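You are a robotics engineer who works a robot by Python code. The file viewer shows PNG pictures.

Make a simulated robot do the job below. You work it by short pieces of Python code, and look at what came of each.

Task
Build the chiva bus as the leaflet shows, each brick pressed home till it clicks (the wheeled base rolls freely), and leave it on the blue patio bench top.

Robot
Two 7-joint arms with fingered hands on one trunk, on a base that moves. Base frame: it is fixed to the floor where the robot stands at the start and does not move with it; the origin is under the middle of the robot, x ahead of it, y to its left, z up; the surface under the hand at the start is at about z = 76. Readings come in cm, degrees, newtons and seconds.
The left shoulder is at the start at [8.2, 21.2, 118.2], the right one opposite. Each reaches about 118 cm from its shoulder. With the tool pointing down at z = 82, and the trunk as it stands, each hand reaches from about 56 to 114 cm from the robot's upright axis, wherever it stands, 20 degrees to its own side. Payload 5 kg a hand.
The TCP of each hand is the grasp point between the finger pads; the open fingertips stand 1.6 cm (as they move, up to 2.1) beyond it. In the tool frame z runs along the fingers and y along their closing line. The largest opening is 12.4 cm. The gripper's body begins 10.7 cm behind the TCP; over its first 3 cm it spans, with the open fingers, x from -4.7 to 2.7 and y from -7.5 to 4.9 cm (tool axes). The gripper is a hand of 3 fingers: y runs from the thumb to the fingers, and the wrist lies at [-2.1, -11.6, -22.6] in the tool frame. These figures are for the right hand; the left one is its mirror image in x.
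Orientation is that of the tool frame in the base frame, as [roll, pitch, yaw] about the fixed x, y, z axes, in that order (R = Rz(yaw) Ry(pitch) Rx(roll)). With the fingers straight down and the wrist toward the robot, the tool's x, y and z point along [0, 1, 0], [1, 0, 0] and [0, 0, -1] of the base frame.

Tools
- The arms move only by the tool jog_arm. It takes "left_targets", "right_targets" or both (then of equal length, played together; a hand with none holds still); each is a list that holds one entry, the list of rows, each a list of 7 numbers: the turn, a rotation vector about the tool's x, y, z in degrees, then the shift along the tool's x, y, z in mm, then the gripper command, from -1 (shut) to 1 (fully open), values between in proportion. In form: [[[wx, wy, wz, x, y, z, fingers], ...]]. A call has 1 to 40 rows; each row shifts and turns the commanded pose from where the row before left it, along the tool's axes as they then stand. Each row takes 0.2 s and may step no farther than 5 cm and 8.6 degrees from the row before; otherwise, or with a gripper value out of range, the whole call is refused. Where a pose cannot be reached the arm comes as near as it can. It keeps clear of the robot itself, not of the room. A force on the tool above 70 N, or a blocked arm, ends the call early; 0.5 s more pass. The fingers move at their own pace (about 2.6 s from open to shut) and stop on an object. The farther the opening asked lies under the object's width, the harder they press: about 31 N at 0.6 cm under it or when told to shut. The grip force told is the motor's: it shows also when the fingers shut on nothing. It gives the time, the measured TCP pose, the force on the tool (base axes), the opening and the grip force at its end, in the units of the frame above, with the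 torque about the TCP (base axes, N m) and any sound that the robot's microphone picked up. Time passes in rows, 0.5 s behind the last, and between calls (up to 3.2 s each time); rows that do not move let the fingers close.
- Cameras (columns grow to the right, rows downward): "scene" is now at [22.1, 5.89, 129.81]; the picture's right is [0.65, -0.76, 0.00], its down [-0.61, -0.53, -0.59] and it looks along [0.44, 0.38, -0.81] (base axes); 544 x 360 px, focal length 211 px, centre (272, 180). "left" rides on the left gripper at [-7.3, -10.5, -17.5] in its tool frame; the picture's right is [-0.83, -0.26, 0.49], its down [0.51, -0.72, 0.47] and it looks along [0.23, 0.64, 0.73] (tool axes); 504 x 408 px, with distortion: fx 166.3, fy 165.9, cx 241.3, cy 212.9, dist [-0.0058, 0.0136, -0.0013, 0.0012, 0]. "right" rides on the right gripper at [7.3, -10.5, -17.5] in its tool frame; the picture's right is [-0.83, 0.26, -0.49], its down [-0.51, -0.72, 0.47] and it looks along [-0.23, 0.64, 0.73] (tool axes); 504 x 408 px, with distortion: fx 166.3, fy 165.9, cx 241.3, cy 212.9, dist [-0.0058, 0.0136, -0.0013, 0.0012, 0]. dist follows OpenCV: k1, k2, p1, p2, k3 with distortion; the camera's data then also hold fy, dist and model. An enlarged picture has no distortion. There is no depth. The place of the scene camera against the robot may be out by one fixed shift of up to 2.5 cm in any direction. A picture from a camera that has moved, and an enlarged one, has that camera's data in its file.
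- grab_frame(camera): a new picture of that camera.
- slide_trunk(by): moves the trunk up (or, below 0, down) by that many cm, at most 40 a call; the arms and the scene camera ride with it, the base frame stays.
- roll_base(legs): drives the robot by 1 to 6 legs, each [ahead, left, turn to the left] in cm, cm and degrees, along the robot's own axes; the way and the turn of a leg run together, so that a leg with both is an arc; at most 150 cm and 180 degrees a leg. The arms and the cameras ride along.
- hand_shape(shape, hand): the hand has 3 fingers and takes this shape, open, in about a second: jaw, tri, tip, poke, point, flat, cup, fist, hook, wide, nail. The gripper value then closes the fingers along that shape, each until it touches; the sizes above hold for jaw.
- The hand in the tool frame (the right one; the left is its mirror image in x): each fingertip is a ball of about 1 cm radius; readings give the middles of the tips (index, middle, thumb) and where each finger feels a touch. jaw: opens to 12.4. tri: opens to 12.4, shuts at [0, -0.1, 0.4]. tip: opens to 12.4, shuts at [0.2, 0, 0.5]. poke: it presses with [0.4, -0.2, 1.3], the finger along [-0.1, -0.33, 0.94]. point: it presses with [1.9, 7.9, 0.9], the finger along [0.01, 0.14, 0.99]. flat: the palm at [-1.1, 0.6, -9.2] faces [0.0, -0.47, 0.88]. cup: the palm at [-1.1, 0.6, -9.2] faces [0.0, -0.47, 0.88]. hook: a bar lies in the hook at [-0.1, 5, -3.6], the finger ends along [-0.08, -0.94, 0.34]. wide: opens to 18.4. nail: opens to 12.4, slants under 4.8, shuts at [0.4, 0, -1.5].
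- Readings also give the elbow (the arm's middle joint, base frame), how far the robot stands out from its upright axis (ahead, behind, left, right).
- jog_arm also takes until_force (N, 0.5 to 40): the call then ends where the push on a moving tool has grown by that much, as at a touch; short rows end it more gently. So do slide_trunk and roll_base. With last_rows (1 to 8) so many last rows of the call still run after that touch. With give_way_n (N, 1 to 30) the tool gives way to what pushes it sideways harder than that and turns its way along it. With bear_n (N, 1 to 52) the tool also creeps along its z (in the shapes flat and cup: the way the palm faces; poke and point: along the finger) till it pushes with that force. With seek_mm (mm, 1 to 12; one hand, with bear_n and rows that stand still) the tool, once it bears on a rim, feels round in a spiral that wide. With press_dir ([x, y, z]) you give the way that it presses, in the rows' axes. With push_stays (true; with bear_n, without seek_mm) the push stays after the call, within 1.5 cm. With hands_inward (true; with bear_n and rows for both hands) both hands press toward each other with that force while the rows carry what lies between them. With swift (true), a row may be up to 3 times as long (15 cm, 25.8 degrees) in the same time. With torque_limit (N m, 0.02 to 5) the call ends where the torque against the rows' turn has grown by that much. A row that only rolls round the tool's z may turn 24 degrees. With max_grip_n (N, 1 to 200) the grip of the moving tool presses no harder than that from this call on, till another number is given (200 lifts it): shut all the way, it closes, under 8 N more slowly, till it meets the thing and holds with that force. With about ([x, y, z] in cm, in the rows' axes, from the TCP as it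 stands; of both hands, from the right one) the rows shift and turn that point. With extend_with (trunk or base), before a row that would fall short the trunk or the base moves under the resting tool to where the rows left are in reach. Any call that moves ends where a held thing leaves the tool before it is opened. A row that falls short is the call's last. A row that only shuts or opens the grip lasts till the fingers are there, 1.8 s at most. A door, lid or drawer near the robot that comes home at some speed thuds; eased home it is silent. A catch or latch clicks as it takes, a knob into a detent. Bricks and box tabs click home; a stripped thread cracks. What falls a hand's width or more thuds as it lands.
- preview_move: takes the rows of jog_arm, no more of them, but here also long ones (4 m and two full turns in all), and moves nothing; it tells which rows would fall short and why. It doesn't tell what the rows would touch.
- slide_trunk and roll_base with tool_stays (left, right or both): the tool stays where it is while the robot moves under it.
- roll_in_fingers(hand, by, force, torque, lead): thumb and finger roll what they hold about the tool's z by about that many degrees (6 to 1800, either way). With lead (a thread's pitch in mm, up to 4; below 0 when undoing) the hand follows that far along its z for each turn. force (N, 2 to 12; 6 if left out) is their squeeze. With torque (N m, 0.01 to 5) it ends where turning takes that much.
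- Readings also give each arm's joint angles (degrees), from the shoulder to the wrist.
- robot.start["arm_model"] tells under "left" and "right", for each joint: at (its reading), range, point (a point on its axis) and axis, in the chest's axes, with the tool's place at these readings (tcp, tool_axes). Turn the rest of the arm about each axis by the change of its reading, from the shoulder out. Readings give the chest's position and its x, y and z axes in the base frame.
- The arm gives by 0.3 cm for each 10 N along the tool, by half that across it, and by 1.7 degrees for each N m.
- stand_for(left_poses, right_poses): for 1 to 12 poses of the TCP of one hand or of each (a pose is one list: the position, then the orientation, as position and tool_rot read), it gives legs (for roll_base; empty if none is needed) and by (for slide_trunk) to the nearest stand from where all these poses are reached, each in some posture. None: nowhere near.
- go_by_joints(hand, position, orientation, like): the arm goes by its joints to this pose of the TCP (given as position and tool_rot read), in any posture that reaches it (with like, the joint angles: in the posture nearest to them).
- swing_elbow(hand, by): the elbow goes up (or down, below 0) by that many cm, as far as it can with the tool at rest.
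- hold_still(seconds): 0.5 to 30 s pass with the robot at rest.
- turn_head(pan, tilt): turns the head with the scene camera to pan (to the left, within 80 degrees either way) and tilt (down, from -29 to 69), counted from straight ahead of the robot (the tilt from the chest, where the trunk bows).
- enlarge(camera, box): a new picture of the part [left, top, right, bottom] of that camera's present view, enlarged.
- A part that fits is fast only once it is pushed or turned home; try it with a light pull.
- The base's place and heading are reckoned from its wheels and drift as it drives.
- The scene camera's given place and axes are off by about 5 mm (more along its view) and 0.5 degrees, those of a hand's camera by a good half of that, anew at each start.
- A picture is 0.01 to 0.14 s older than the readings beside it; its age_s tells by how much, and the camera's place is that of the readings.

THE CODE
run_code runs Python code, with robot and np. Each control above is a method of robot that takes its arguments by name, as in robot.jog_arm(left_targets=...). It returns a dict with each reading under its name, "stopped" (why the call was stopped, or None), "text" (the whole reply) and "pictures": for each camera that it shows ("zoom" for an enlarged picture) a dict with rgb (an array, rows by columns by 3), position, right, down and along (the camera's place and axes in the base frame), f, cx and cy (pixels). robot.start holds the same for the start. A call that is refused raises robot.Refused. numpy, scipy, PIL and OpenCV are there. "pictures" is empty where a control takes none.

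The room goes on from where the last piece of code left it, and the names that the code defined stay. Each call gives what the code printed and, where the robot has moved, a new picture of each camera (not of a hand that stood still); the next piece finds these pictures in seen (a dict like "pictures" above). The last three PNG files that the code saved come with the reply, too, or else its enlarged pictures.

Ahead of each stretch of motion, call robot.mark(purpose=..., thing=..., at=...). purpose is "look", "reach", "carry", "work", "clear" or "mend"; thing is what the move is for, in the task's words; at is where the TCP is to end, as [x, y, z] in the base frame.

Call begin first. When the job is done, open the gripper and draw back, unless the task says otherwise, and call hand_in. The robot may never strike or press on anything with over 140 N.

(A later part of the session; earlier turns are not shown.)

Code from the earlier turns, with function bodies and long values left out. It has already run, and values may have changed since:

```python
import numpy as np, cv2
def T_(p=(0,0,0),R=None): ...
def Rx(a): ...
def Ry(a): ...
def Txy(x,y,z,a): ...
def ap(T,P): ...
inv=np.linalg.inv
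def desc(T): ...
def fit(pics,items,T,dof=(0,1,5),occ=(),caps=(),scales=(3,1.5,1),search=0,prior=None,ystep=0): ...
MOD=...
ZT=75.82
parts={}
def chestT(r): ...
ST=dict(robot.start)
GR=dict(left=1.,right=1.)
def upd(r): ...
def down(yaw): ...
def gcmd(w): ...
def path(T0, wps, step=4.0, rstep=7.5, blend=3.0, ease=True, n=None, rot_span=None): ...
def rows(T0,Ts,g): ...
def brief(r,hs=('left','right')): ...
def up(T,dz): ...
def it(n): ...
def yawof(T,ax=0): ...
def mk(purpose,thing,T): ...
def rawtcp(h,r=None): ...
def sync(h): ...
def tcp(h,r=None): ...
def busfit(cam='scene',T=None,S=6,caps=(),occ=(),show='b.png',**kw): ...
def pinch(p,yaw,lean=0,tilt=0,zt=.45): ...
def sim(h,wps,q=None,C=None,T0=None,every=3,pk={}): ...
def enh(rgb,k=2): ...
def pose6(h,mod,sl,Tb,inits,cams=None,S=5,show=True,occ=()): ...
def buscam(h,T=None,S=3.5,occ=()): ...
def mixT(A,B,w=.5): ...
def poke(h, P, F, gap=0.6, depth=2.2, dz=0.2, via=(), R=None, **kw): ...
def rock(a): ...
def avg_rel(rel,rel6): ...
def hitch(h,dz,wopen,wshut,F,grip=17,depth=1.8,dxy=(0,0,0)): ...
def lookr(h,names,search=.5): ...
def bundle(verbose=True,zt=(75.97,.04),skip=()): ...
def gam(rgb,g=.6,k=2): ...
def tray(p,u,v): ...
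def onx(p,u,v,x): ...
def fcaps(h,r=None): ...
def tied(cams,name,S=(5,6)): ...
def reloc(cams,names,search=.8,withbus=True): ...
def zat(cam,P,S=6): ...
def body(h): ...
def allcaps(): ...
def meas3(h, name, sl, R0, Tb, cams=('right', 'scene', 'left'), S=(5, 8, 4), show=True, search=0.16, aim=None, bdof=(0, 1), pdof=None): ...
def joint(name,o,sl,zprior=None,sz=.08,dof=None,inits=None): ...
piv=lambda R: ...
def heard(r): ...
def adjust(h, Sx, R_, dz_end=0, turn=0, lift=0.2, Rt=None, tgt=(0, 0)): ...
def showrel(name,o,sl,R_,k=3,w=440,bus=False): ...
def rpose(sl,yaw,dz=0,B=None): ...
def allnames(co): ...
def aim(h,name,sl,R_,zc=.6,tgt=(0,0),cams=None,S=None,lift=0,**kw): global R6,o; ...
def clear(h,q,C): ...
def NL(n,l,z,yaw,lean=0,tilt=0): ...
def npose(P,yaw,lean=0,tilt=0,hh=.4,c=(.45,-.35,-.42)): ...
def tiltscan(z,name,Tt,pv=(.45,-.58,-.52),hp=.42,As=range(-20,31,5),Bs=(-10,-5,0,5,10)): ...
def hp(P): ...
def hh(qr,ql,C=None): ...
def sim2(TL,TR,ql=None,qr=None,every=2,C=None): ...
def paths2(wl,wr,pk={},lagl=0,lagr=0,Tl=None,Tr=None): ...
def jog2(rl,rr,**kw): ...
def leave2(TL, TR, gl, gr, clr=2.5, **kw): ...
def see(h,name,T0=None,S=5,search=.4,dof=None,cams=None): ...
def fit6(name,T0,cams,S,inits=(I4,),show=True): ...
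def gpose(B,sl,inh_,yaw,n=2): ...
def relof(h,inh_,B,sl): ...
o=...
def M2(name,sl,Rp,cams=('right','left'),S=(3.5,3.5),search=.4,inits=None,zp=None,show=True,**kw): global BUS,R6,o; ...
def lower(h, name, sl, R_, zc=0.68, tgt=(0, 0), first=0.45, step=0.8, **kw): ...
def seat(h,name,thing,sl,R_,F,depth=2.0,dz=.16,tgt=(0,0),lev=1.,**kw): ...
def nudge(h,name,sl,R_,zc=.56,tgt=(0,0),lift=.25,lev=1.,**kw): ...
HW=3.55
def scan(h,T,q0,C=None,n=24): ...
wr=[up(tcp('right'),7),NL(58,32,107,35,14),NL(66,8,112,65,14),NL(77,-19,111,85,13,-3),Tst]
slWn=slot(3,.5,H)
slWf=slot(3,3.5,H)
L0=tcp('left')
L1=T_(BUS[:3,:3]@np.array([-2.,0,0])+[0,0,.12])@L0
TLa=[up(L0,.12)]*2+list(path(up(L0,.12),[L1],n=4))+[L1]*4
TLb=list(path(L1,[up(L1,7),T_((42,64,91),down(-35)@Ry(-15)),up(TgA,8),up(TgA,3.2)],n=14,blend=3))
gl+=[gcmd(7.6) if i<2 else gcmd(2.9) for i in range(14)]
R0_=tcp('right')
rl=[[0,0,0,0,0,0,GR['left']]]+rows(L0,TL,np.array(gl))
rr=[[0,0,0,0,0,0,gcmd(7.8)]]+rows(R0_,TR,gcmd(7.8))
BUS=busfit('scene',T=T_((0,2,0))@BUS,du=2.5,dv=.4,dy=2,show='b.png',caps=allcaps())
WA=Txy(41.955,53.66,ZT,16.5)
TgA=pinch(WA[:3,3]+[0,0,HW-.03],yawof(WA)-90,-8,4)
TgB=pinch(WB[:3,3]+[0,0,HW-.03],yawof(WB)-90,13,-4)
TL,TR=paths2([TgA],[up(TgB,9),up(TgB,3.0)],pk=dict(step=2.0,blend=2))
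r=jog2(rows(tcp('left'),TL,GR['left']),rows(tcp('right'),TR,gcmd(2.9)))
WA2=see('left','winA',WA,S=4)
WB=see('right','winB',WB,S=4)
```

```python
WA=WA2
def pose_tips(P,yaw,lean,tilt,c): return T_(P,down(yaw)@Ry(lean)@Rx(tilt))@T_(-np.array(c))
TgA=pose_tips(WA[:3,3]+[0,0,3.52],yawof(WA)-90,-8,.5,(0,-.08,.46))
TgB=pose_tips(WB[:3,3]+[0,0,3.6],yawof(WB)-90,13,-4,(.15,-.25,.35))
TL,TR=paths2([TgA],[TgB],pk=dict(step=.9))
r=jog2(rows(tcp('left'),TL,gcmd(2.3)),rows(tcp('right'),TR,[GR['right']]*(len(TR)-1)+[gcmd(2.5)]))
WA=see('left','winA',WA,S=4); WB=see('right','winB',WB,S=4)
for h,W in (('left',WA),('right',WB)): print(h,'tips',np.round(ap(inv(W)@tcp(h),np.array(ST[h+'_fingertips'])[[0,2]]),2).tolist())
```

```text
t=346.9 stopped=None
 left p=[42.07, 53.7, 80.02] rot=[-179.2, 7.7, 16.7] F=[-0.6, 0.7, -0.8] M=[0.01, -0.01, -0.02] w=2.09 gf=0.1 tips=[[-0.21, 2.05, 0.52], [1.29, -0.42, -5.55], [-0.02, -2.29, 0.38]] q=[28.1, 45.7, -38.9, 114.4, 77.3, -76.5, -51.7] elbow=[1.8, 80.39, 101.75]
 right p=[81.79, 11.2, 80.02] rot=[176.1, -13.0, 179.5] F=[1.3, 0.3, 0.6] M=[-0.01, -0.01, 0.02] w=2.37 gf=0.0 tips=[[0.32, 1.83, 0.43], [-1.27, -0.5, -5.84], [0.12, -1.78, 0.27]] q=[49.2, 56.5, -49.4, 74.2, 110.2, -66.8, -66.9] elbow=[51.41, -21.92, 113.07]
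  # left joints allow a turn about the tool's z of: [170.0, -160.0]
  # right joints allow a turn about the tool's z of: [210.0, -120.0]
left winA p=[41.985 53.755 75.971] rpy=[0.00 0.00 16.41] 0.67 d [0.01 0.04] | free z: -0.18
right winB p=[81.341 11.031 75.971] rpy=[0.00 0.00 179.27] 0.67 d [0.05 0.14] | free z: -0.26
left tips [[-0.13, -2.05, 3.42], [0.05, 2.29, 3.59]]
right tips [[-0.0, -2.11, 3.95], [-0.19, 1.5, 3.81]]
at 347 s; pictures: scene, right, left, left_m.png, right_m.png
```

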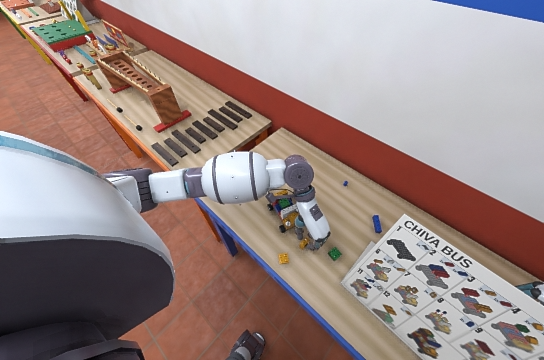

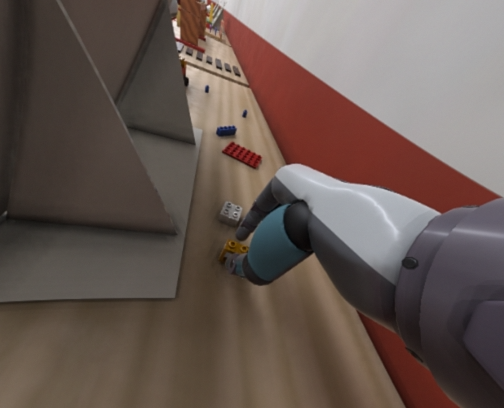

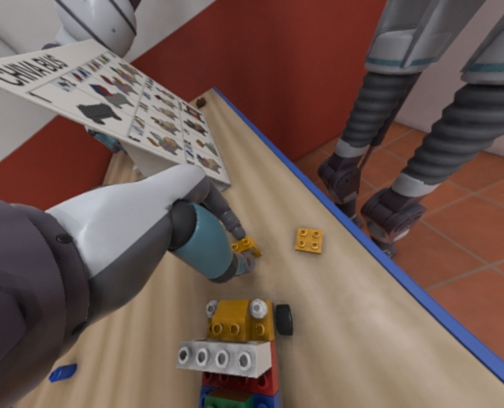

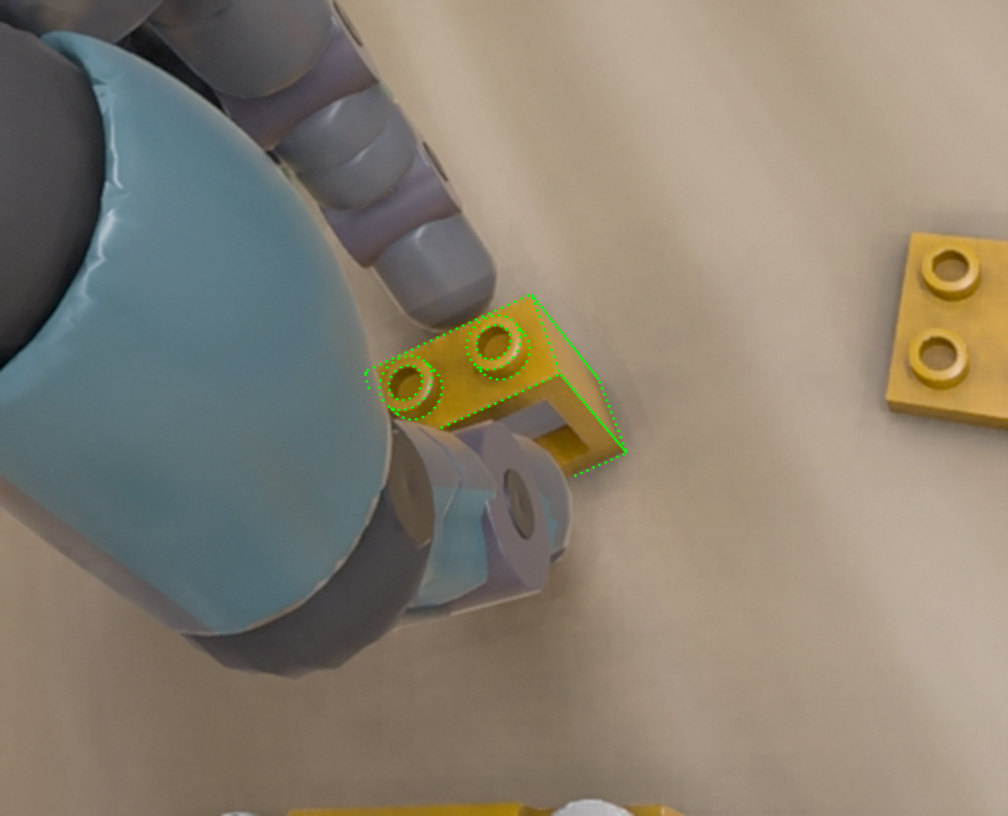

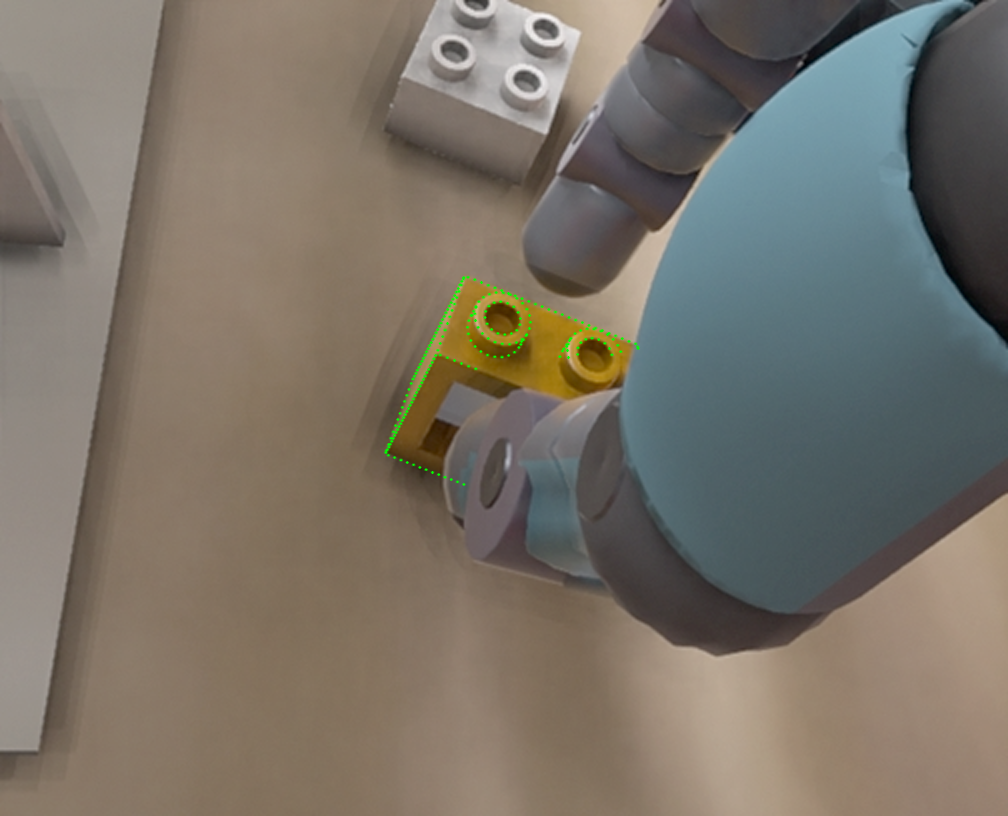

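```python
print(desc(tcp('right')),desc(rawtcp('right')))
g0=tcp('right')
rr=rows(g0,[up(g0,-.26)],GR['right'])+[[0,0,0,0,0,0,GR['right']]]+[[0,0,0,0,0,0,gcmd(.6)]]*2
rl=[[0,0,0,0,0,0,GR['left']]]*2+[[0,0,0,0,0,0,gcmd(.6)]]*2
r=jog2(rl,rr,max_grip_n=10)
WA6=fit6('winA',WA,['left'],[4]); WB6=fit6('winB',WB,['right'],[4])
for h,W in (('left',WA),('right',WB)):
    t=ST[h+'_touch']; print(h,'touch',np.round(ap(inv(W)@tcp(h),np.array([t[0],t[2]])),2).tolist())
```

```text
p=[81.733 11.283 80.141] rpy=[176.04 -13.03 179.46] p=[81.790 11.200 80.020] rpy=[176.10 -13.00 179.50]
t=349.2 stopped=None
 left p=[42.06, 53.71, 80.02] rot=[-179.2, 7.7, 16.7] F=[-0.7, -0.2, -0.7] M=[-0.03, 0.0, 0.01] w=1.2 gf=10.2 tips=[[-0.27, 1.42, 0.46], [1.37, -0.49, -6.77], [0.01, -1.7, 0.27]] q=[28.1, 45.7, -38.9, 114.4, 77.3, -76.5, -51.7] elbow=[1.8, 80.39, 101.75]
 right p=[81.75, 11.26, 79.92] rot=[176.1, -13.0, 179.5] F=[1.0, -0.1, -0.1] M=[0.0, 0.04, 0.0] w=1.15 gf=9.8 tips=[[0.31, 1.37, 0.49], [-1.28, -0.5, -6.65], [0.07, -1.62, 0.28]] q=[49.1, 56.3, -49.4, 74.0, 110.1, -66.7, -67.1] elbow=[50.96, -21.75, 113.23]
  # left_touch: [[-0.16, 0.68, 0.54], -, [-0.12, -0.69, 0.37]]
  # right_touch: [[0.18, 0.73, 0.45], -, [0.04, -0.83, 0.39]]
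  # left joints allow a turn about the tool's z of: [170.0, -160.0]
  # right joints allow a turn about the tool's z of: [220.0, -120.0]
p=[41.988 53.794 75.786] rpy=[1.71 0.65 11.27] 0.622
p=[81.421 11.303 75.620] rpy=[0.63 0.25 -175.18] 0.695
left touch [[-0.1, -0.68, 3.42], [-0.04, 0.69, 3.6]]
right touch [[-0.17, -1.02, 3.45], [-0.3, 0.54, 3.37]]
at 349 s; pictures: scene, right, left, left_m.png, right_m.png
```

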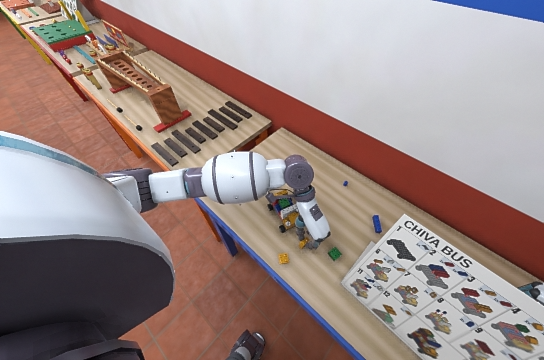

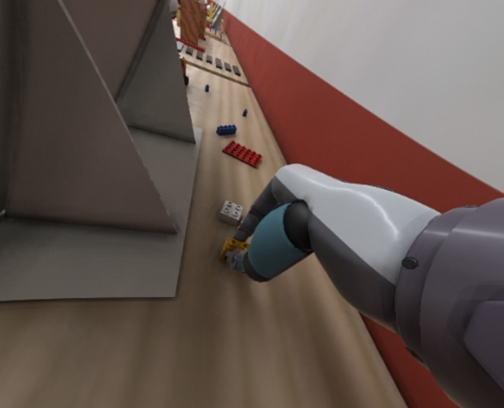

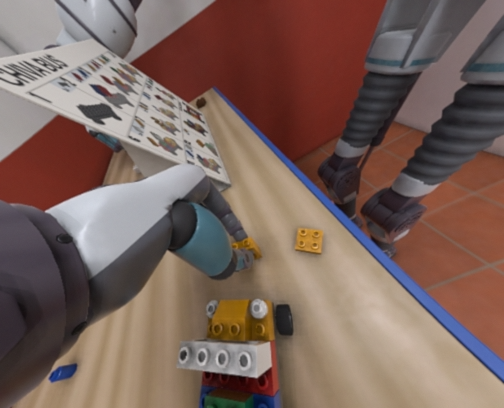

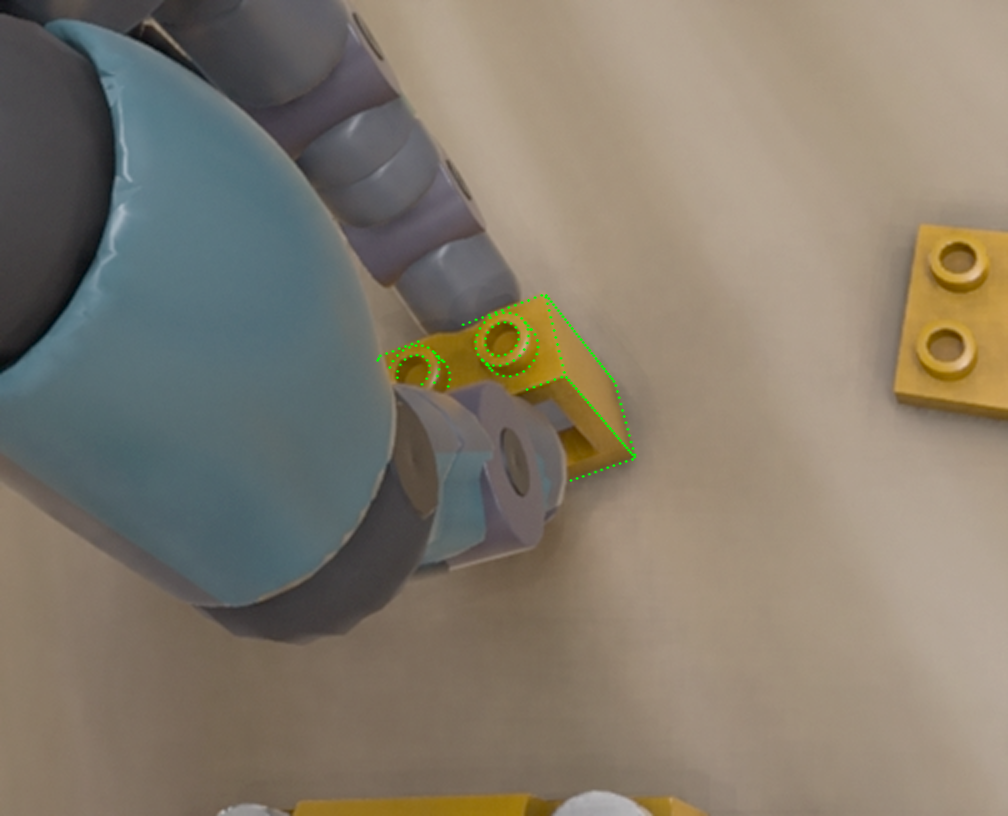

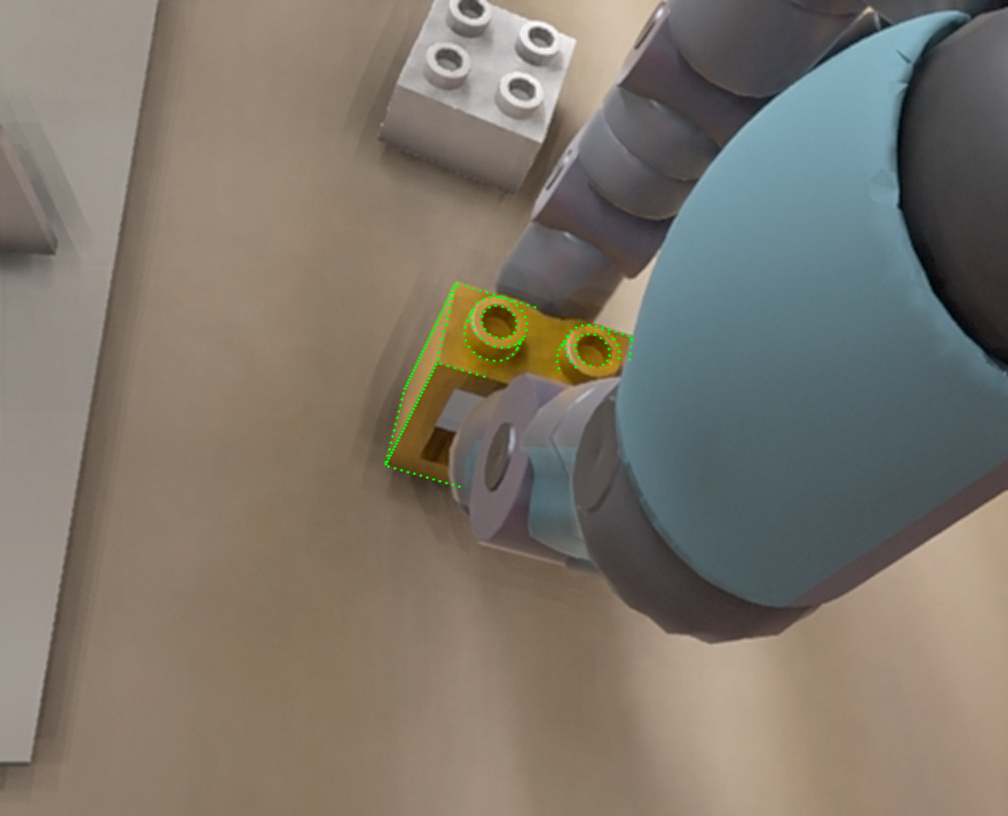

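```python
def refit(h,name,T0,S=4,dof=(0,1,3,4,5)):
    z=zat(h,T0[:3,3]+[0,0,MOD[parts[name][0]]['h']/2],S); cp=[k for k in allcaps() if np.linalg.norm(np.array(k[0])-z['position'])>3]
    d=T0[:3,3]+[0,0,2]-z['position']; T=T0.copy(); T[:3,3]+=d*(ZT-T[2,3])/d[2]
    T,s=fit([z],it(name),T,dof=dof,caps=cp,scales=(2,1.2)); print(name,desc(T),round(s,2)); return T
WA6=refit('left','winA',WA6); WB6=refit('right','winB',WB6)
inhL=inv(tcp('left'))@WA6; inhR=inv(tcp('right'))@WB6; yb=yawof(BUS)
GF=gpose(BUS,slWf,inhL,yb+90); GN=gpose(BUS,slWn,inhR,yb+90); print(desc(GF),desc(GN))
offF=T_(BUS[:3,:3]@np.array([0,.3,0]))
Rw=T_((0,-15,6))@GN
wl=[up(tcp('left'),9),T_((43,61,92),down(-38)@Ry(-8)),up(offF@GF,6),up(offF@GF,2.9)]
wr=[up(tcp('right'),9),NL(80,-20,104,89,13,-4),NL(77,-17,112,85,13,-3),NL(66,8,114,65,14),NL(57,28,108,30,14),Rw]
TL,TR=paths2(wl,wr,pk=dict(step=4.3,blend=3)); ql,qr=sim2(TL,TR,every=3)
```

```text
winA p=[41.933 53.878 75.971] rpy=[1.56 0.46 11.57] 0.64
winB p=[81.397 11.120 75.971] rpy=[0.11 0.58 -175.35] 0.7
p=[44.517 68.201 85.037] rpy=[179.15 7.46 93.85] p=[39.821 67.731 84.887] rpy=[176.07 -13.60 83.70]
0 [42. 54. 81.] [82. 11. 82.] e 0.0 0.0 [(10.4, 'leaflet/hand'), (5.0, 'leaflet/cam'), (49.7, 'hand/hand')]
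3 [42. 54. 87.] [82. 11. 95.] e 0.0 0.0 [(11.4, 'leaflet/hand'), (7.2, 'right wall/el'), (50.2, 'hand/hand')]
6 [42. 56. 90.] [ 80.  10. 107.] e 0.0 0.0 [(13.1, 'leaflet/hand'), (5.2, 'right wall/el'), (52.3, 'hand/hand')]
9 [43. 58. 91.] [ 73.  17. 113.] e 0.0 0.0 [(15.3, 'leaflet/hand'), (3.9, 'right wall/el'), (46.7, 'hand/hand')]
12 [43. 61. 92.] [ 64.  26. 113.] e 0.0 0.0 [(17.4, 'leaflet/hand'), (5.0, 'right wall/el'), (37.4, 'hand/hand')]
15 [43. 63. 92.] [ 55.  35. 113.] e 0.0 0.0 [(19.8, 'leaflet/hand'), (9.8, 'right wall/el'), (28.8, 'hand/hand')]
17 [44. 64. 92.] [ 49.  41. 110.] e 0.0 1.3 [(21.4, 'leaflet/hand'), (11.3, 'leaflet/hand'), (22.9, 'hand/hand')]
18 [44. 65. 91.] [ 46.  44. 109.] e 0.0 2.1 [(22.2, 'leaflet/hand'), (12.0, 'leaflet/hand'), (19.8, 'hand/hand')]
19 [44. 66. 91.] [ 44.  46. 108.] e 0.0 1.8 [(23.0, 'leaflet/hand'), (13.5, 'leaflet/hand'), (17.1, 'hand/cam')]
20 [44. 66. 91.] [ 43.  48. 105.] e 0.0 0.6 [(23.3, 'bench/fa'), (13.7, 'leaflet/hand'), (14.9, 'hand/cam')]
21 [45. 67. 91.] [ 42.  49. 101.] e 0.0 0.0 [(23.0, 'bench/fa'), (13.4, 'leaflet/hand'), (13.3, 'hand/cam')]
24 [45. 68. 89.] [40. 52. 92.] e 0.0 0.0 [(20.8, 'bench/fa'), (13.3, 'leaflet/hand'), (5.1, 'cam/cam')]
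25 [45. 68. 88.] [40. 53. 91.] e 0.0 0.0 [(20.2, 'bench/hand'), (13.4, 'leaflet/hand'), (4.5, 'cam/cam')]
worst [(10.4, 'leaflet/hand'), (3.9, 'right wall/el'), (4.5, 'cam/cam')] [  6.  51. -10. 128.  43. -62.  20.] [  94.    2. -119.  127.   40. -109.  165.]
at 349 s; pictures: 1216_zoom.png, 1218_zoom.png
```

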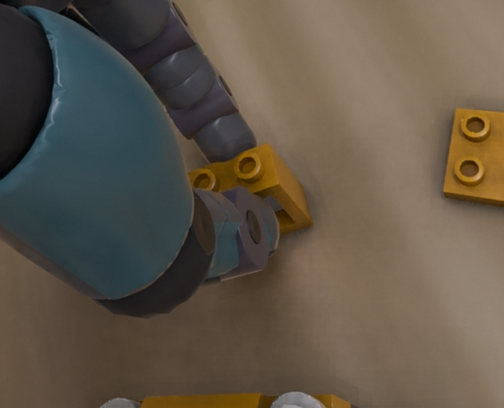

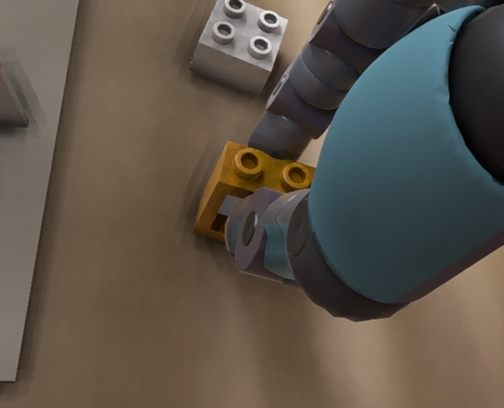

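```python
mk('carry','yellow windows',GF)
TL,TR=paths2(wl,[up(tcp('right'),9),NL(80,-20,103,89,13,-4)],pk=dict(step=3.2,blend=2.5)); ql,qr=sim2(TL,TR,every=5)
r=jog2(rows(tcp('left'),TL,GR['left']),rows(tcp('right'),TR,GR['right']))
if not r['stopped']:
    r=upd(robot.swing_elbow(hand='right',by=-13)); sync('right'); brief(r,('right',)); print(clear('right',ST['right_joint angles'],chestT(ST)))
Rw=T_((0,-16,6))@GN
wr=[NL(77,-17,112.5,85,13,-3),NL(66,8,114,65,14),NL(58,28,110,35,14),Rw]
q=sim('right',wr,every=3); print(hh(q,ST['left_joint angles']))
Rp=relof('left',inhL,BUS,slWf); print(desc(Rp))
R6=M2('winA',slWf,Rp,cams=('left','scene'),S=(3.5,7),search=.4)
```

```text
0 [42. 54. 81.] [82. 11. 81.] e 0.0 0.0 [(10.4, 'leaflet/hand'), (4.8, 'leaflet/fa'), (49.8, 'hand/hand')]
5 [43. 58. 91.] [82. 11. 89.] e 0.0 0.0 [(14.7, 'leaflet/hand'), (6.1, 'leaflet/cam'), (51.8, 'ua/ua')]
10 [44. 64. 92.] [82. 10. 97.] e 0.0 0.0 [(21.5, 'leaflet/hand'), (6.9, 'right wall/el'), (53.1, 'ua/ua')]
15 [45. 68. 88.] [ 82.  10. 103.] e 0.0 0.0 [(20.2, 'bench/fa'), (6.0, 'right wall/el'), (52.7, 'ua/ua')]
worst [(10.4, 'leaflet/hand'), (4.7, 'leaflet/cam'), (49.8, 'hand/hand')] [  6.  50. -10. 128.  43. -62.  20.] [ 59.  67. -45.  89. 114. -77. -51.]
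t=352.8 stopped=None
 left p=[44.73, 68.23, 87.87] rot=[179.0, 7.7, 93.3] F=[0.3, -0.1, -0.2] M=[0.03, -0.01, 0.0] w=1.2 gf=10.4 tips=[[-0.27, 1.42, 0.46], [1.27, -0.24, -7.13], [-0.17, -1.61, 0.31]] q=[6.3, 52.4, -10.9, 128.0, 44.1, -60.8, 20.6] elbow=[-10.96, 80.47, 104.98]
 right p=[81.81, 9.46, 103.02] rot=[175.9, -13.2, 178.9] F=[0.0, -0.2, 0.0] M=[0.02, 0.0, -0.01] w=1.15 gf=10.0 tips=[[0.31, 1.37, 0.49], [-1.29, -0.28, -7.14], [0.0, -1.81, 0.26]] q=[59.9, 67.9, -45.9, 88.8, 114.9, -76.2, -51.5] elbow=[51.19, -27.09, 122.51]
  # left_touch: [[-0.28, 0.69, 0.54], -, [-0.1, -0.76, 0.32]]
  # right_touch: [[0.3, 0.73, 0.37], -, [0.17, -0.76, 0.42]]
  # left joints allow a turn about the tool's z of: [210.0, -120.0]
  # right joints allow a turn about the tool's z of: [210.0, -120.0]
t=354.4 stopped=None
 right p=[81.83, 9.45, 103.02] rot=[175.7, -13.2, 178.7] F=[0.0, 1.2, -0.4] M=[-0.06, 0.04, 0.06] w=1.15 gf=10.6 tips=[[0.31, 1.37, 0.49], [-1.29, -0.28, -7.14], [0.1, -1.63, 0.27]] q=[42.7, 51.8, -10.5, 88.8, 95.7, -94.9, -46.3] elbow=[50.17, -21.2, 110.71]
  # left_touch: [[-0.36, 0.76, 0.49], -, [-0.12, -0.86, 0.3]]
  # right_touch: [[0.34, 0.67, 0.44], -, [0.15, -0.8, 0.37]]
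(8.7, 'leaflet/hand')
0 [ 81.1   9.8 104.8] e=0.00 [ 43.  53. -10.  91.  96. -95. -44.] elbow [ 50. -22. 111.] clear 8.8 leaflet/hand
3 [ 75.9  13.6 112.7] e=0.00 [ 44.  55.  -8. 104.  97. -94. -26.] elbow [ 50. -23. 113.] clear 10.3 right wall/el
6 [ 67.9  21.8 113.3] e=0.00 [ 42.  53. -10. 120.  90. -88.  -5.] elbow [ 49. -22. 111.] clear 11.3 right wall/el
9 [ 59.8  29.9 113.9] e=0.00 [ 45.  47. -18. 133.  78. -89.  18.] elbow [ 51. -17. 108.] clear 13.4 leaflet/hand
12 [ 52.1  38.2 112.2] e=0.00 [ 48.  36. -30. 143.  55. -98.  45.] elbow [ 53.  -9. 104.] clear 12.7 leaflet/hand
15 [ 44.8  46.2 109.7] e=1.33 [ 111.   34. -104.  144.   48.  -74.  110.] elbow [ 67.  -0. 140.] clear 14.3 leaflet/hand
18 [ 42.1  49.2 100.6] e=0.00 [ 108.   15. -116.  141.   38.  -94.  146.] elbow [ 67.  16. 137.] clear 13.2 leaflet/hand
21 [40.  51.5 91.9] e=0.00 [  95.    3. -119.  130.   39. -108.  164.] elbow [ 63.  25. 126.] clear 12.8 leaflet/hand
22 [39.8 51.7 90.9] e=0.00 [  94.    3. -119.  129.   39. -110.  165.] elbow [ 63.  25. 125.] clear 12.8 leaflet/hand
worst (8.8, 'leaflet/hand', 0)
(5.2, 'cam/cam')
p=[-0.044 0.171 2.917] rpy=[0.20 -0.21 -0.53]
left rel [0.18 0.3  2.92] yaw 1.3 sc 0.63 0.64 bus d [0.05 0.2 ] dxy/dz [ 0.26 -0.49]
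scene rel [0.18 0.27 2.92] yaw 1.9 sc 0.64 0.61 bus d [0.01 0.  ] dxy/dz [ 0.5  -0.36]
  joint p=[0.195 0.278 2.969] rpy=[0.41 -0.17 1.36] 0.652
at 354 s; pictures: scene, right, left, left_m.png, scene_m.png
```

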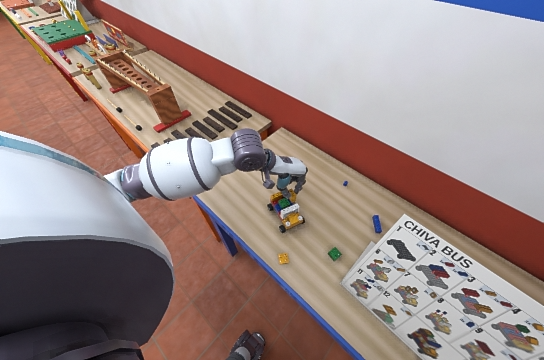

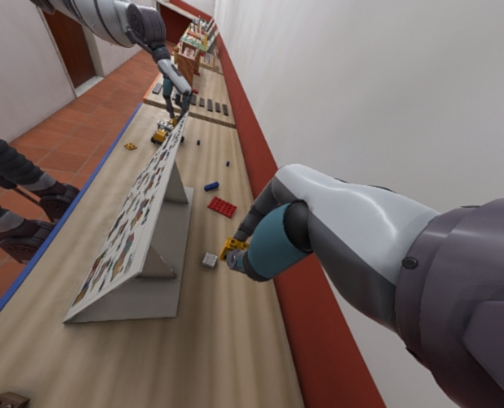

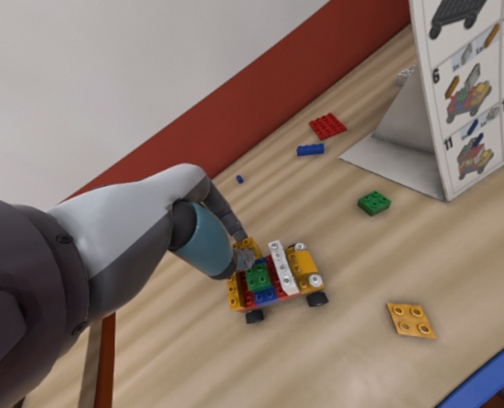

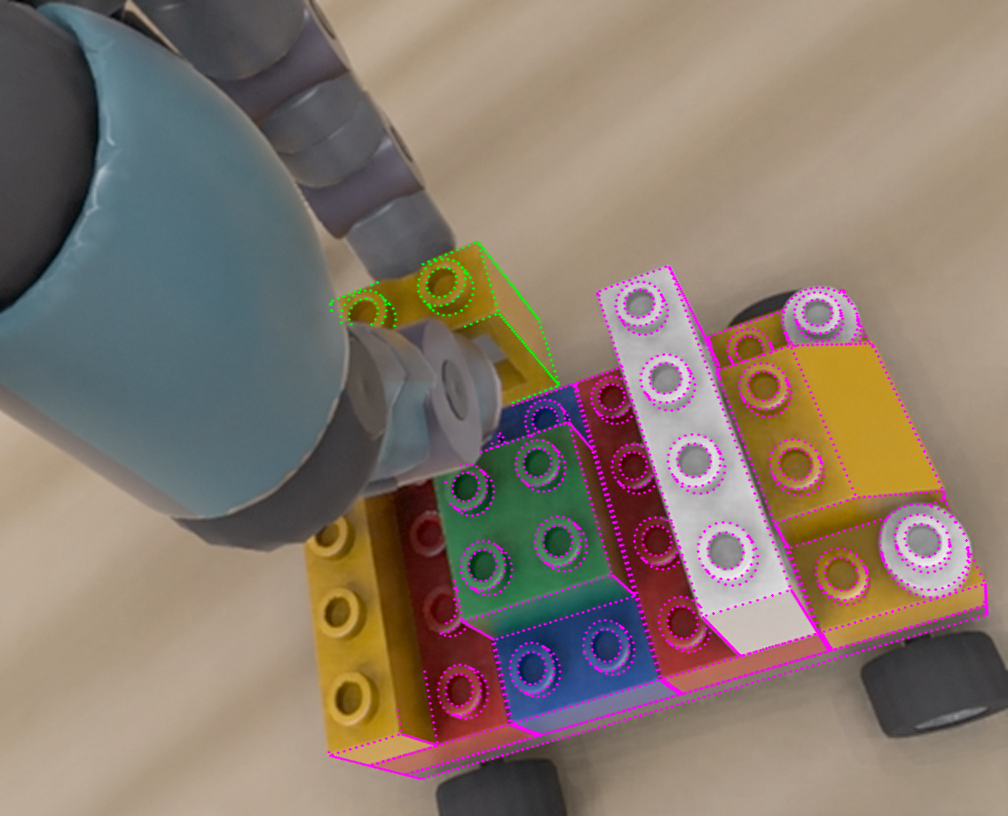

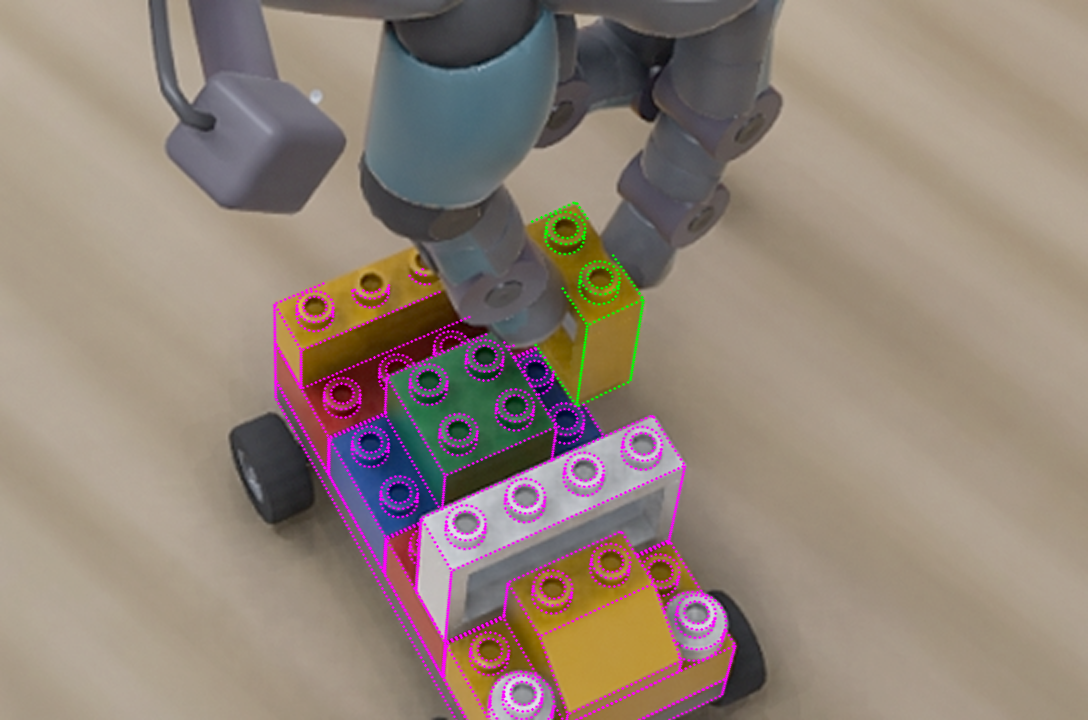

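```python
Rw=NL(67,22,112,72,13,-3)
wr=[NL(77,-17,112.5,85,13,-3),NL(68,5,114,75,13,-3),Rw]
q=sim('right',wr,every=4)
for mid in (NL(63,38,100,50,13,-3),NL(64,42,98,45,13,-3)):
    q2=sim('right',[mid,up(GN,7),up(GN,.7)],q=q,T0=Rw,every=2)
```

```text
0 [ 81.2   9.8 104.8] e=0.00 [ 43.  53. -10.  91.  96. -95. -44.] elbow [ 50. -22. 111.] clear 8.8 leaflet/hand
4 [ 73.4  16.4 112.9] e=0.00 [ 43.  54.  -8. 109.  96. -92. -22.] elbow [ 50. -23. 112.] clear 10.7 right wall/el
8 [ 63.1  27.5 113.9] e=0.00 [ 44.  49. -14. 127.  85. -88.   3.] elbow [ 51. -19. 109.] clear 13.5 leaflet/hand
12 [ 56.4  40.9 112.4] e=0.00 [ 51.  35. -29. 131.  68. -90.  20.] elbow [ 54.  -7. 105.] clear 12.2 leaflet/hand
14 [ 54.8  44.4 112. ] e=0.00 [ 53.  31. -33. 131.  64. -91.  23.] elbow [ 55.  -4. 104.] clear 11.0 leaflet/el
worst (8.8, 'leaflet/hand', 0)
0 [ 53.9  45.7 110.8] e=0.00 [ 52.  29. -35. 132.  60. -90.  25.] elbow [ 54.  -3. 103.] clear 10.7 leaflet/el
2 [ 50.3  50.9 106.2] e=0.00 [ 49.  23. -43. 133.  43. -91.  35.] elbow [ 52.   1. 100.] clear 10.1 leaflet/el
4 [ 46.7  56.  101.7] e=0.00 [ 45.  17. -51. 131.  26. -92.  44.] elbow [48.  6. 96.] clear 10.2 leaflet/el
6 [44.6 59.4 98.8] e=0.00 [ 42.  11. -57. 128.  10. -96.  54.] elbow [44. 10. 94.] clear 8.6 bench/el
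8 [43.  62.1 96.5] e=0.00 [  39.    5.  -62.  124.   -5. -102.   65.] elbow [40. 14. 92.] clear 7.2 bench/el
10 [41.6 64.7 94.4] e=0.00 [  33.   -3.  -63.  118.  -21. -106.   71.] elbow [33. 18. 91.] clear 7.4 bench/el
12 [40.1 67.2 91.5] e=0.00 [  25.  -12.  -62.  109.  -38. -106.   76.] elbow [24. 23. 90.] clear 11.6 bench/el
14 [39.8 67.7 86.8] e=0.00 [  22.  -12.  -62.  104.  -40. -102.   81.] elbow [23. 22. 90.] clear 13.0 bench/el
15 [39.8 67.7 85.6] e=0.00 [  22.  -11.  -62.  103.  -39. -101.   83.] elbow [23. 21. 89.] clear 12.7 bench/fa
worst (6.8, 'bench/el', 9)
0 [ 54.1  45.7 110.9] e=0.00 [ 52.  29. -35. 132.  60. -90.  25.] elbow [ 54.  -3. 103.] clear 10.7 leaflet/el
2 [ 51.   51.1 106.6] e=0.00 [ 49.  23. -43. 132.  44. -91.  35.] elbow [ 52.   2. 100.] clear 9.8 leaflet/el
4 [ 48.   56.5 102.4] e=0.00 [ 47.  17. -50. 129.  28. -92.  43.] elbow [49.  6. 97.] clear 9.7 leaflet/el
6 [45.5 60.9 98.8] e=0.00 [ 44.  11. -56. 126.  15. -93.  51.] elbow [46. 10. 95.] clear 9.5 bench/el
8 [43.6 63.4 96.5] e=0.00 [ 41.   5. -61. 123.  -0. -98.  62.] elbow [42. 14. 93.] clear 7.7 bench/el
10 [42.1 65.1 94.7] e=0.00 [  37.   -0.  -64.  118.  -14. -104.   70.] elbow [37. 17. 92.] clear 7.0 bench/el
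12 [40.6 66.9 92.5] e=0.00 [  29.   -9.  -63.  112.  -31. -106.   74.] elbow [28. 21. 90.] clear 9.4 bench/el
14 [39.8 67.7 89.1] e=0.00 [  23.  -13.  -62.  106.  -40. -105.   80.] elbow [23. 23. 90.] clear 12.7 bench/el
16 [39.8 67.7 85.6] e=0.00 [  22.  -11.  -62.  103.  -39. -101.   83.] elbow [23. 21. 89.] clear 12.7 bench/fa
worst (7.0, 'bench/el', 10)
at 354 s; pictures: none, as the robot has not moved
```

```python
Sx=o[0][1]@slWf; g0=tcp('left'); g1=Sx@Txy(0,.15,.7,0)@inv(Sx@R6)@g0
TR=list(path(tcp('right'),wr,step=4.2,blend=3)); TLs=list(path(g0,[up(g1,1.7),g1],step=.5,blend=.3)); TL=TLs+[TLs[-1]]*(len(TR)-len(TLs))
r=jog2(rows(g0,TL,GR['left']),rows(tcp('right'),TR,GR['right']))
Rp=inv(Sx)@tcp('left')@inv(g0)@Sx@R6; print(desc(Rp))
R6=M2('winA',slWf,Rp,cams=('left','scene'),S=(3.5,7),search=.24)
```

```text
t=357.6 stopped=None
 left p=[44.61, 68.36, 85.67] rot=[179.4, 7.7, 92.3] F=[0.4, 0.4, -0.6] M=[-0.01, -0.02, 0.03] w=1.2 gf=10.1 tips=[[-0.27, 1.42, 0.46], [1.27, -0.24, -7.13], [-0.17, -1.61, 0.31]] q=[6.0, 51.8, -12.4, 125.6, 43.9, -58.7, 18.2] elbow=[-10.88, 80.06, 104.69]
 right p=[54.57, 44.39, 111.98] rot=[176.9, -12.9, 162.3] F=[-0.3, -0.5, -1.3] M=[-0.02, 0.0, 0.01] w=1.15 gf=10.4 tips=[[0.31, 1.37, 0.49], [-1.29, -0.28, -7.14], [0.1, -1.63, 0.27]] q=[53.0, 31.1, -34.1, 130.9, 63.7, -89.9, 22.8] elbow=[55.16, -3.79, 104.76]
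  # left_touch: [[-0.36, 0.74, 0.5], -, [-0.11, -0.78, 0.29]]
  # right_touch: [[0.27, 0.77, 0.33], -, [0.11, -0.78, 0.37]]
  # left joints allow a turn about the tool's z of: [210.0, -80.0]
  # right joints allow a turn about the tool's z of: [130.0, -210.0]
p=[0.096 0.303 0.691] rpy=[-0.05 -0.09 0.21]
left rel [0.09 0.16 0.69] yaw 0.5 sc 0.62 0.64 bus d [-0.03 -0.02] dxy/dz [ 0.25 -0.49]
scene rel [0.11 0.16 0.69] yaw -0.1 sc 0.64 0.61 bus d [-0.04 -0.2 ] dxy/dz [ 0.48 -0.35]
  joint p=[0.089 0.172 0.631] rpy=[-0.40 -0.35 0.21] 0.645
at 358 s; pictures: scene, right, left, left_m.png, scene_m.png
```

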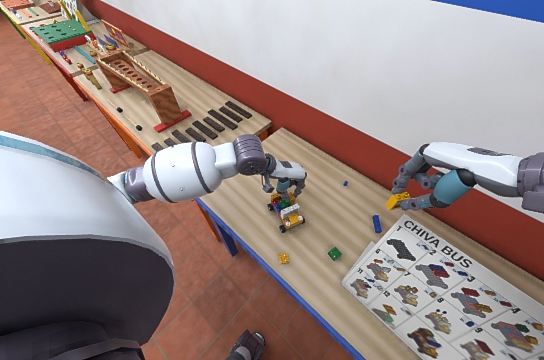

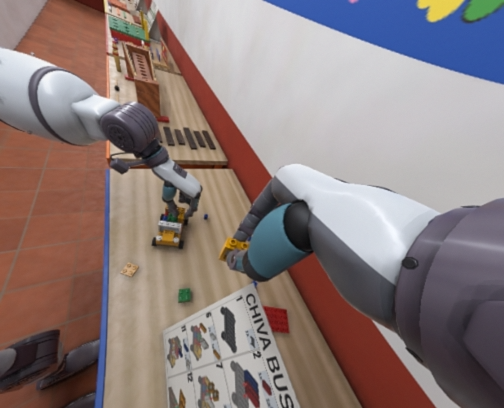

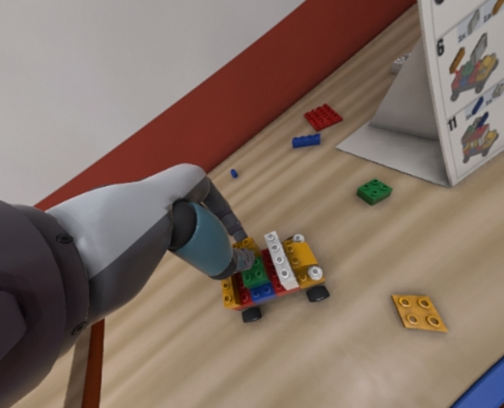

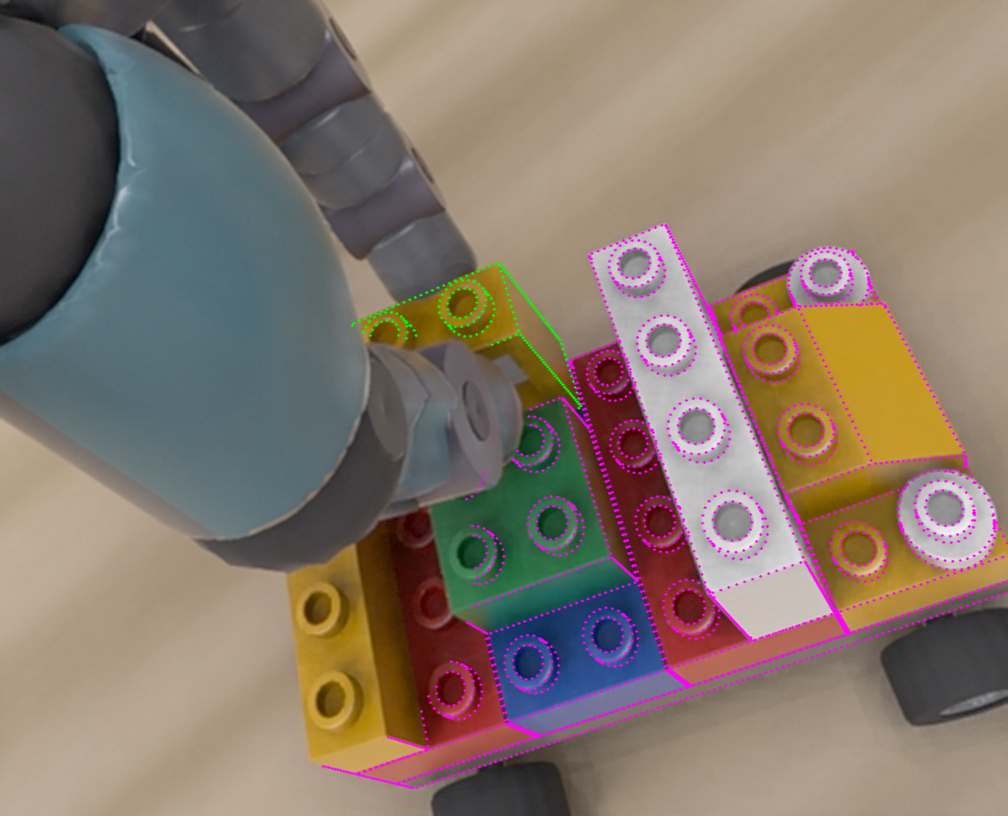

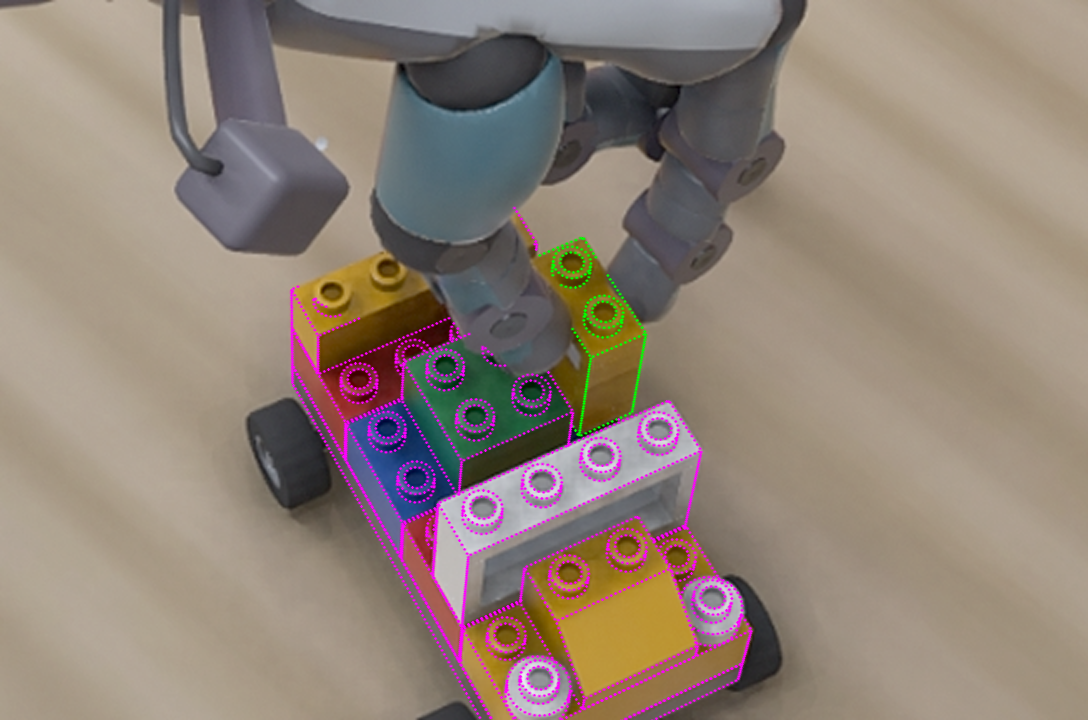

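```python
def finish(h,name,thing,sl,F,cams,S,tol=.075,grip=None,tgt=(0,0),zc=.58,maxn=2,lev=.7,depth=1.8,dz=.15):
    global R6
    for k in range(maxn):
        if np.linalg.norm(R6[:2,3]-np.array(tgt))<tol: break
        Rp=nudge(h,name,sl,R6,zc=zc,tgt=tgt,lift=0 if R6[2,3]>.52 else .15,lev=lev)
        R6=M2(name,sl,Rp,cams=cams,S=S,search=.16,show=False)
    if np.linalg.norm(R6[:2,3]-np.array(tgt))>.13: print('not aligned'); return None
    r,Rp=seat(h,name,thing,sl,R6,F,lev=lev*.7,depth=depth,dz=dz,tgt=tgt,**(dict(max_grip_n=grip) if grip else {}))
    R6=M2(name,sl,Txy(0,0,max(Rp[2,3],0),0),cams=cams,S=S,search=.24); return r
r=finish('left','winA','yellow window',slWf,18,('left','scene'),(3.5,7),grip=17)
```

```text
t=358.3 stopped=None
 left p=[44.48, 68.45, 85.64] rot=[179.4, 7.7, 92.3] F=[0.4, -0.5, -0.1] M=[-0.04, -0.03, 0.01] w=1.2 gf=10.1 tips=[[-0.27, 1.42, 0.46], [1.27, -0.24, -7.13], [-0.17, -1.61, 0.31]] q=[5.5, 52.1, -12.1, 125.7, 44.1, -58.4, 18.2] elbow=[-11.35, 80.02, 104.94]
  # left_touch: [[-0.26, 0.69, 0.48], -, [-0.09, -0.83, 0.31]]
  # right_touch: [[0.31, 0.62, 0.38], -, [0.08, -0.78, 0.36]]
  # left joints allow a turn about the tool's z of: [210.0, -130.0]
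  by arm p=[-0.198 -0.140 0.578] rpy=[-0.43 -0.23 0.20]
left rel [-0.   -0.08  0.58] yaw -0.0 sc 0.64 0.65 bus d [-0.06  0.19] dxy/dz [ 0.25 -0.49]
scene rel [-0.02 -0.09  0.58] yaw 1.2 sc 0.63 0.6 bus d [-0.01 -0.16] dxy/dz [ 0.48 -0.35]
  joint p=[0.009 -0.106 0.583] rpy=[-0.60 -0.45 0.75] 0.647
t=359.2 stopped=None
 left p=[44.54, 68.35, 85.54] rot=[178.8, 7.3, 91.6] F=[0.0, -0.4, 0.4] M=[-0.01, 0.02, -0.03] w=1.2 gf=9.9 tips=[[-0.27, 1.42, 0.46], [1.27, -0.24, -7.13], [-0.17, -1.61, 0.31]] q=[5.2, 52.1, -12.2, 125.6, 43.9, -57.5, 17.5] elbow=[-10.95, 79.79, 104.76]
  # left_touch: [[-0.25, 0.66, 0.47], -, [-0.05, -0.81, 0.39]]
  # right_touch: [[0.36, 0.72, 0.36], -, [0.09, -0.77, 0.37]]
  # left joints allow a turn about the tool's z of: [210.0, -130.0]
  by arm p=[0.266 0.130 0.485] rpy=[0.12 -0.25 0.18]
left rel [0.04 0.05 0.48] yaw -0.6 sc 0.62 0.64 bus d [ 0.09 -0.21] dxy/dz [ 0.25 -0.5 ]
scene rel [0.06 0.05 0.48] yaw -0.4 sc 0.62 0.61 bus d [ 0.04 -0.34] dxy/dz [ 0.48 -0.35]
  joint p=[-0.003 0.019 0.367] rpy=[-1.63 0.11 -1.47] 0.645
t=362.1 stopped=stopped in row 12 (left hand): the force on the tool changed by as much as was asked; the commanded pose now lies on the row's line, as far along as the tool got
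 left p=[44.51, 68.45, 85.07] rot=[177.7, 7.2, 92.0] F=[0.4, -0.3, 1.7] M=[0.05, 0.03, 0.0] w=1.28 gf=16.5 tips=[[-0.27, 1.42, 0.46], [1.27, -0.24, -7.13], [0.03, -1.48, 0.34]] q=[4.3, 51.6, -11.9, 125.6, 42.6, -56.2, 17.7] elbow=[-11.58, 79.74, 104.39]
  # left_touch: [[-0.27, 0.79, 0.34], -, [-0.03, -0.78, 0.34]]
  # right_touch: [[0.21, 0.69, 0.41], -, [0.0, -0.81, 0.41]]
  # left joints allow a turn about the tool's z of: [210.0, -130.0]
  # stopped in row 12 (left hand): the force on the tool changed by as much as was asked; the commanded pose now lies on the row's line, as far along as the tool got
[]
  by arm p=[-0.059 0.071 -0.052] rpy=[-0.59 0.28 -0.91]
left rel [0.2  0.41 0.  ] yaw -5.4 sc 0.52 0.64 bus d [-0.1   0.32] dxy/dz [ 0.26 -0.53]
scene rel [0.15 0.34 0.  ] yaw -3.7 sc 0.52 0.62 bus d [-0.04  0.14] dxy/dz [ 0.48 -0.35]
  joint p=[-0.037 -0.021 0.273] rpy=[-4.21 4.24 -2.77] 0.657
at 362 s; pictures: scene, left, left_m.png, scene_m.png
```

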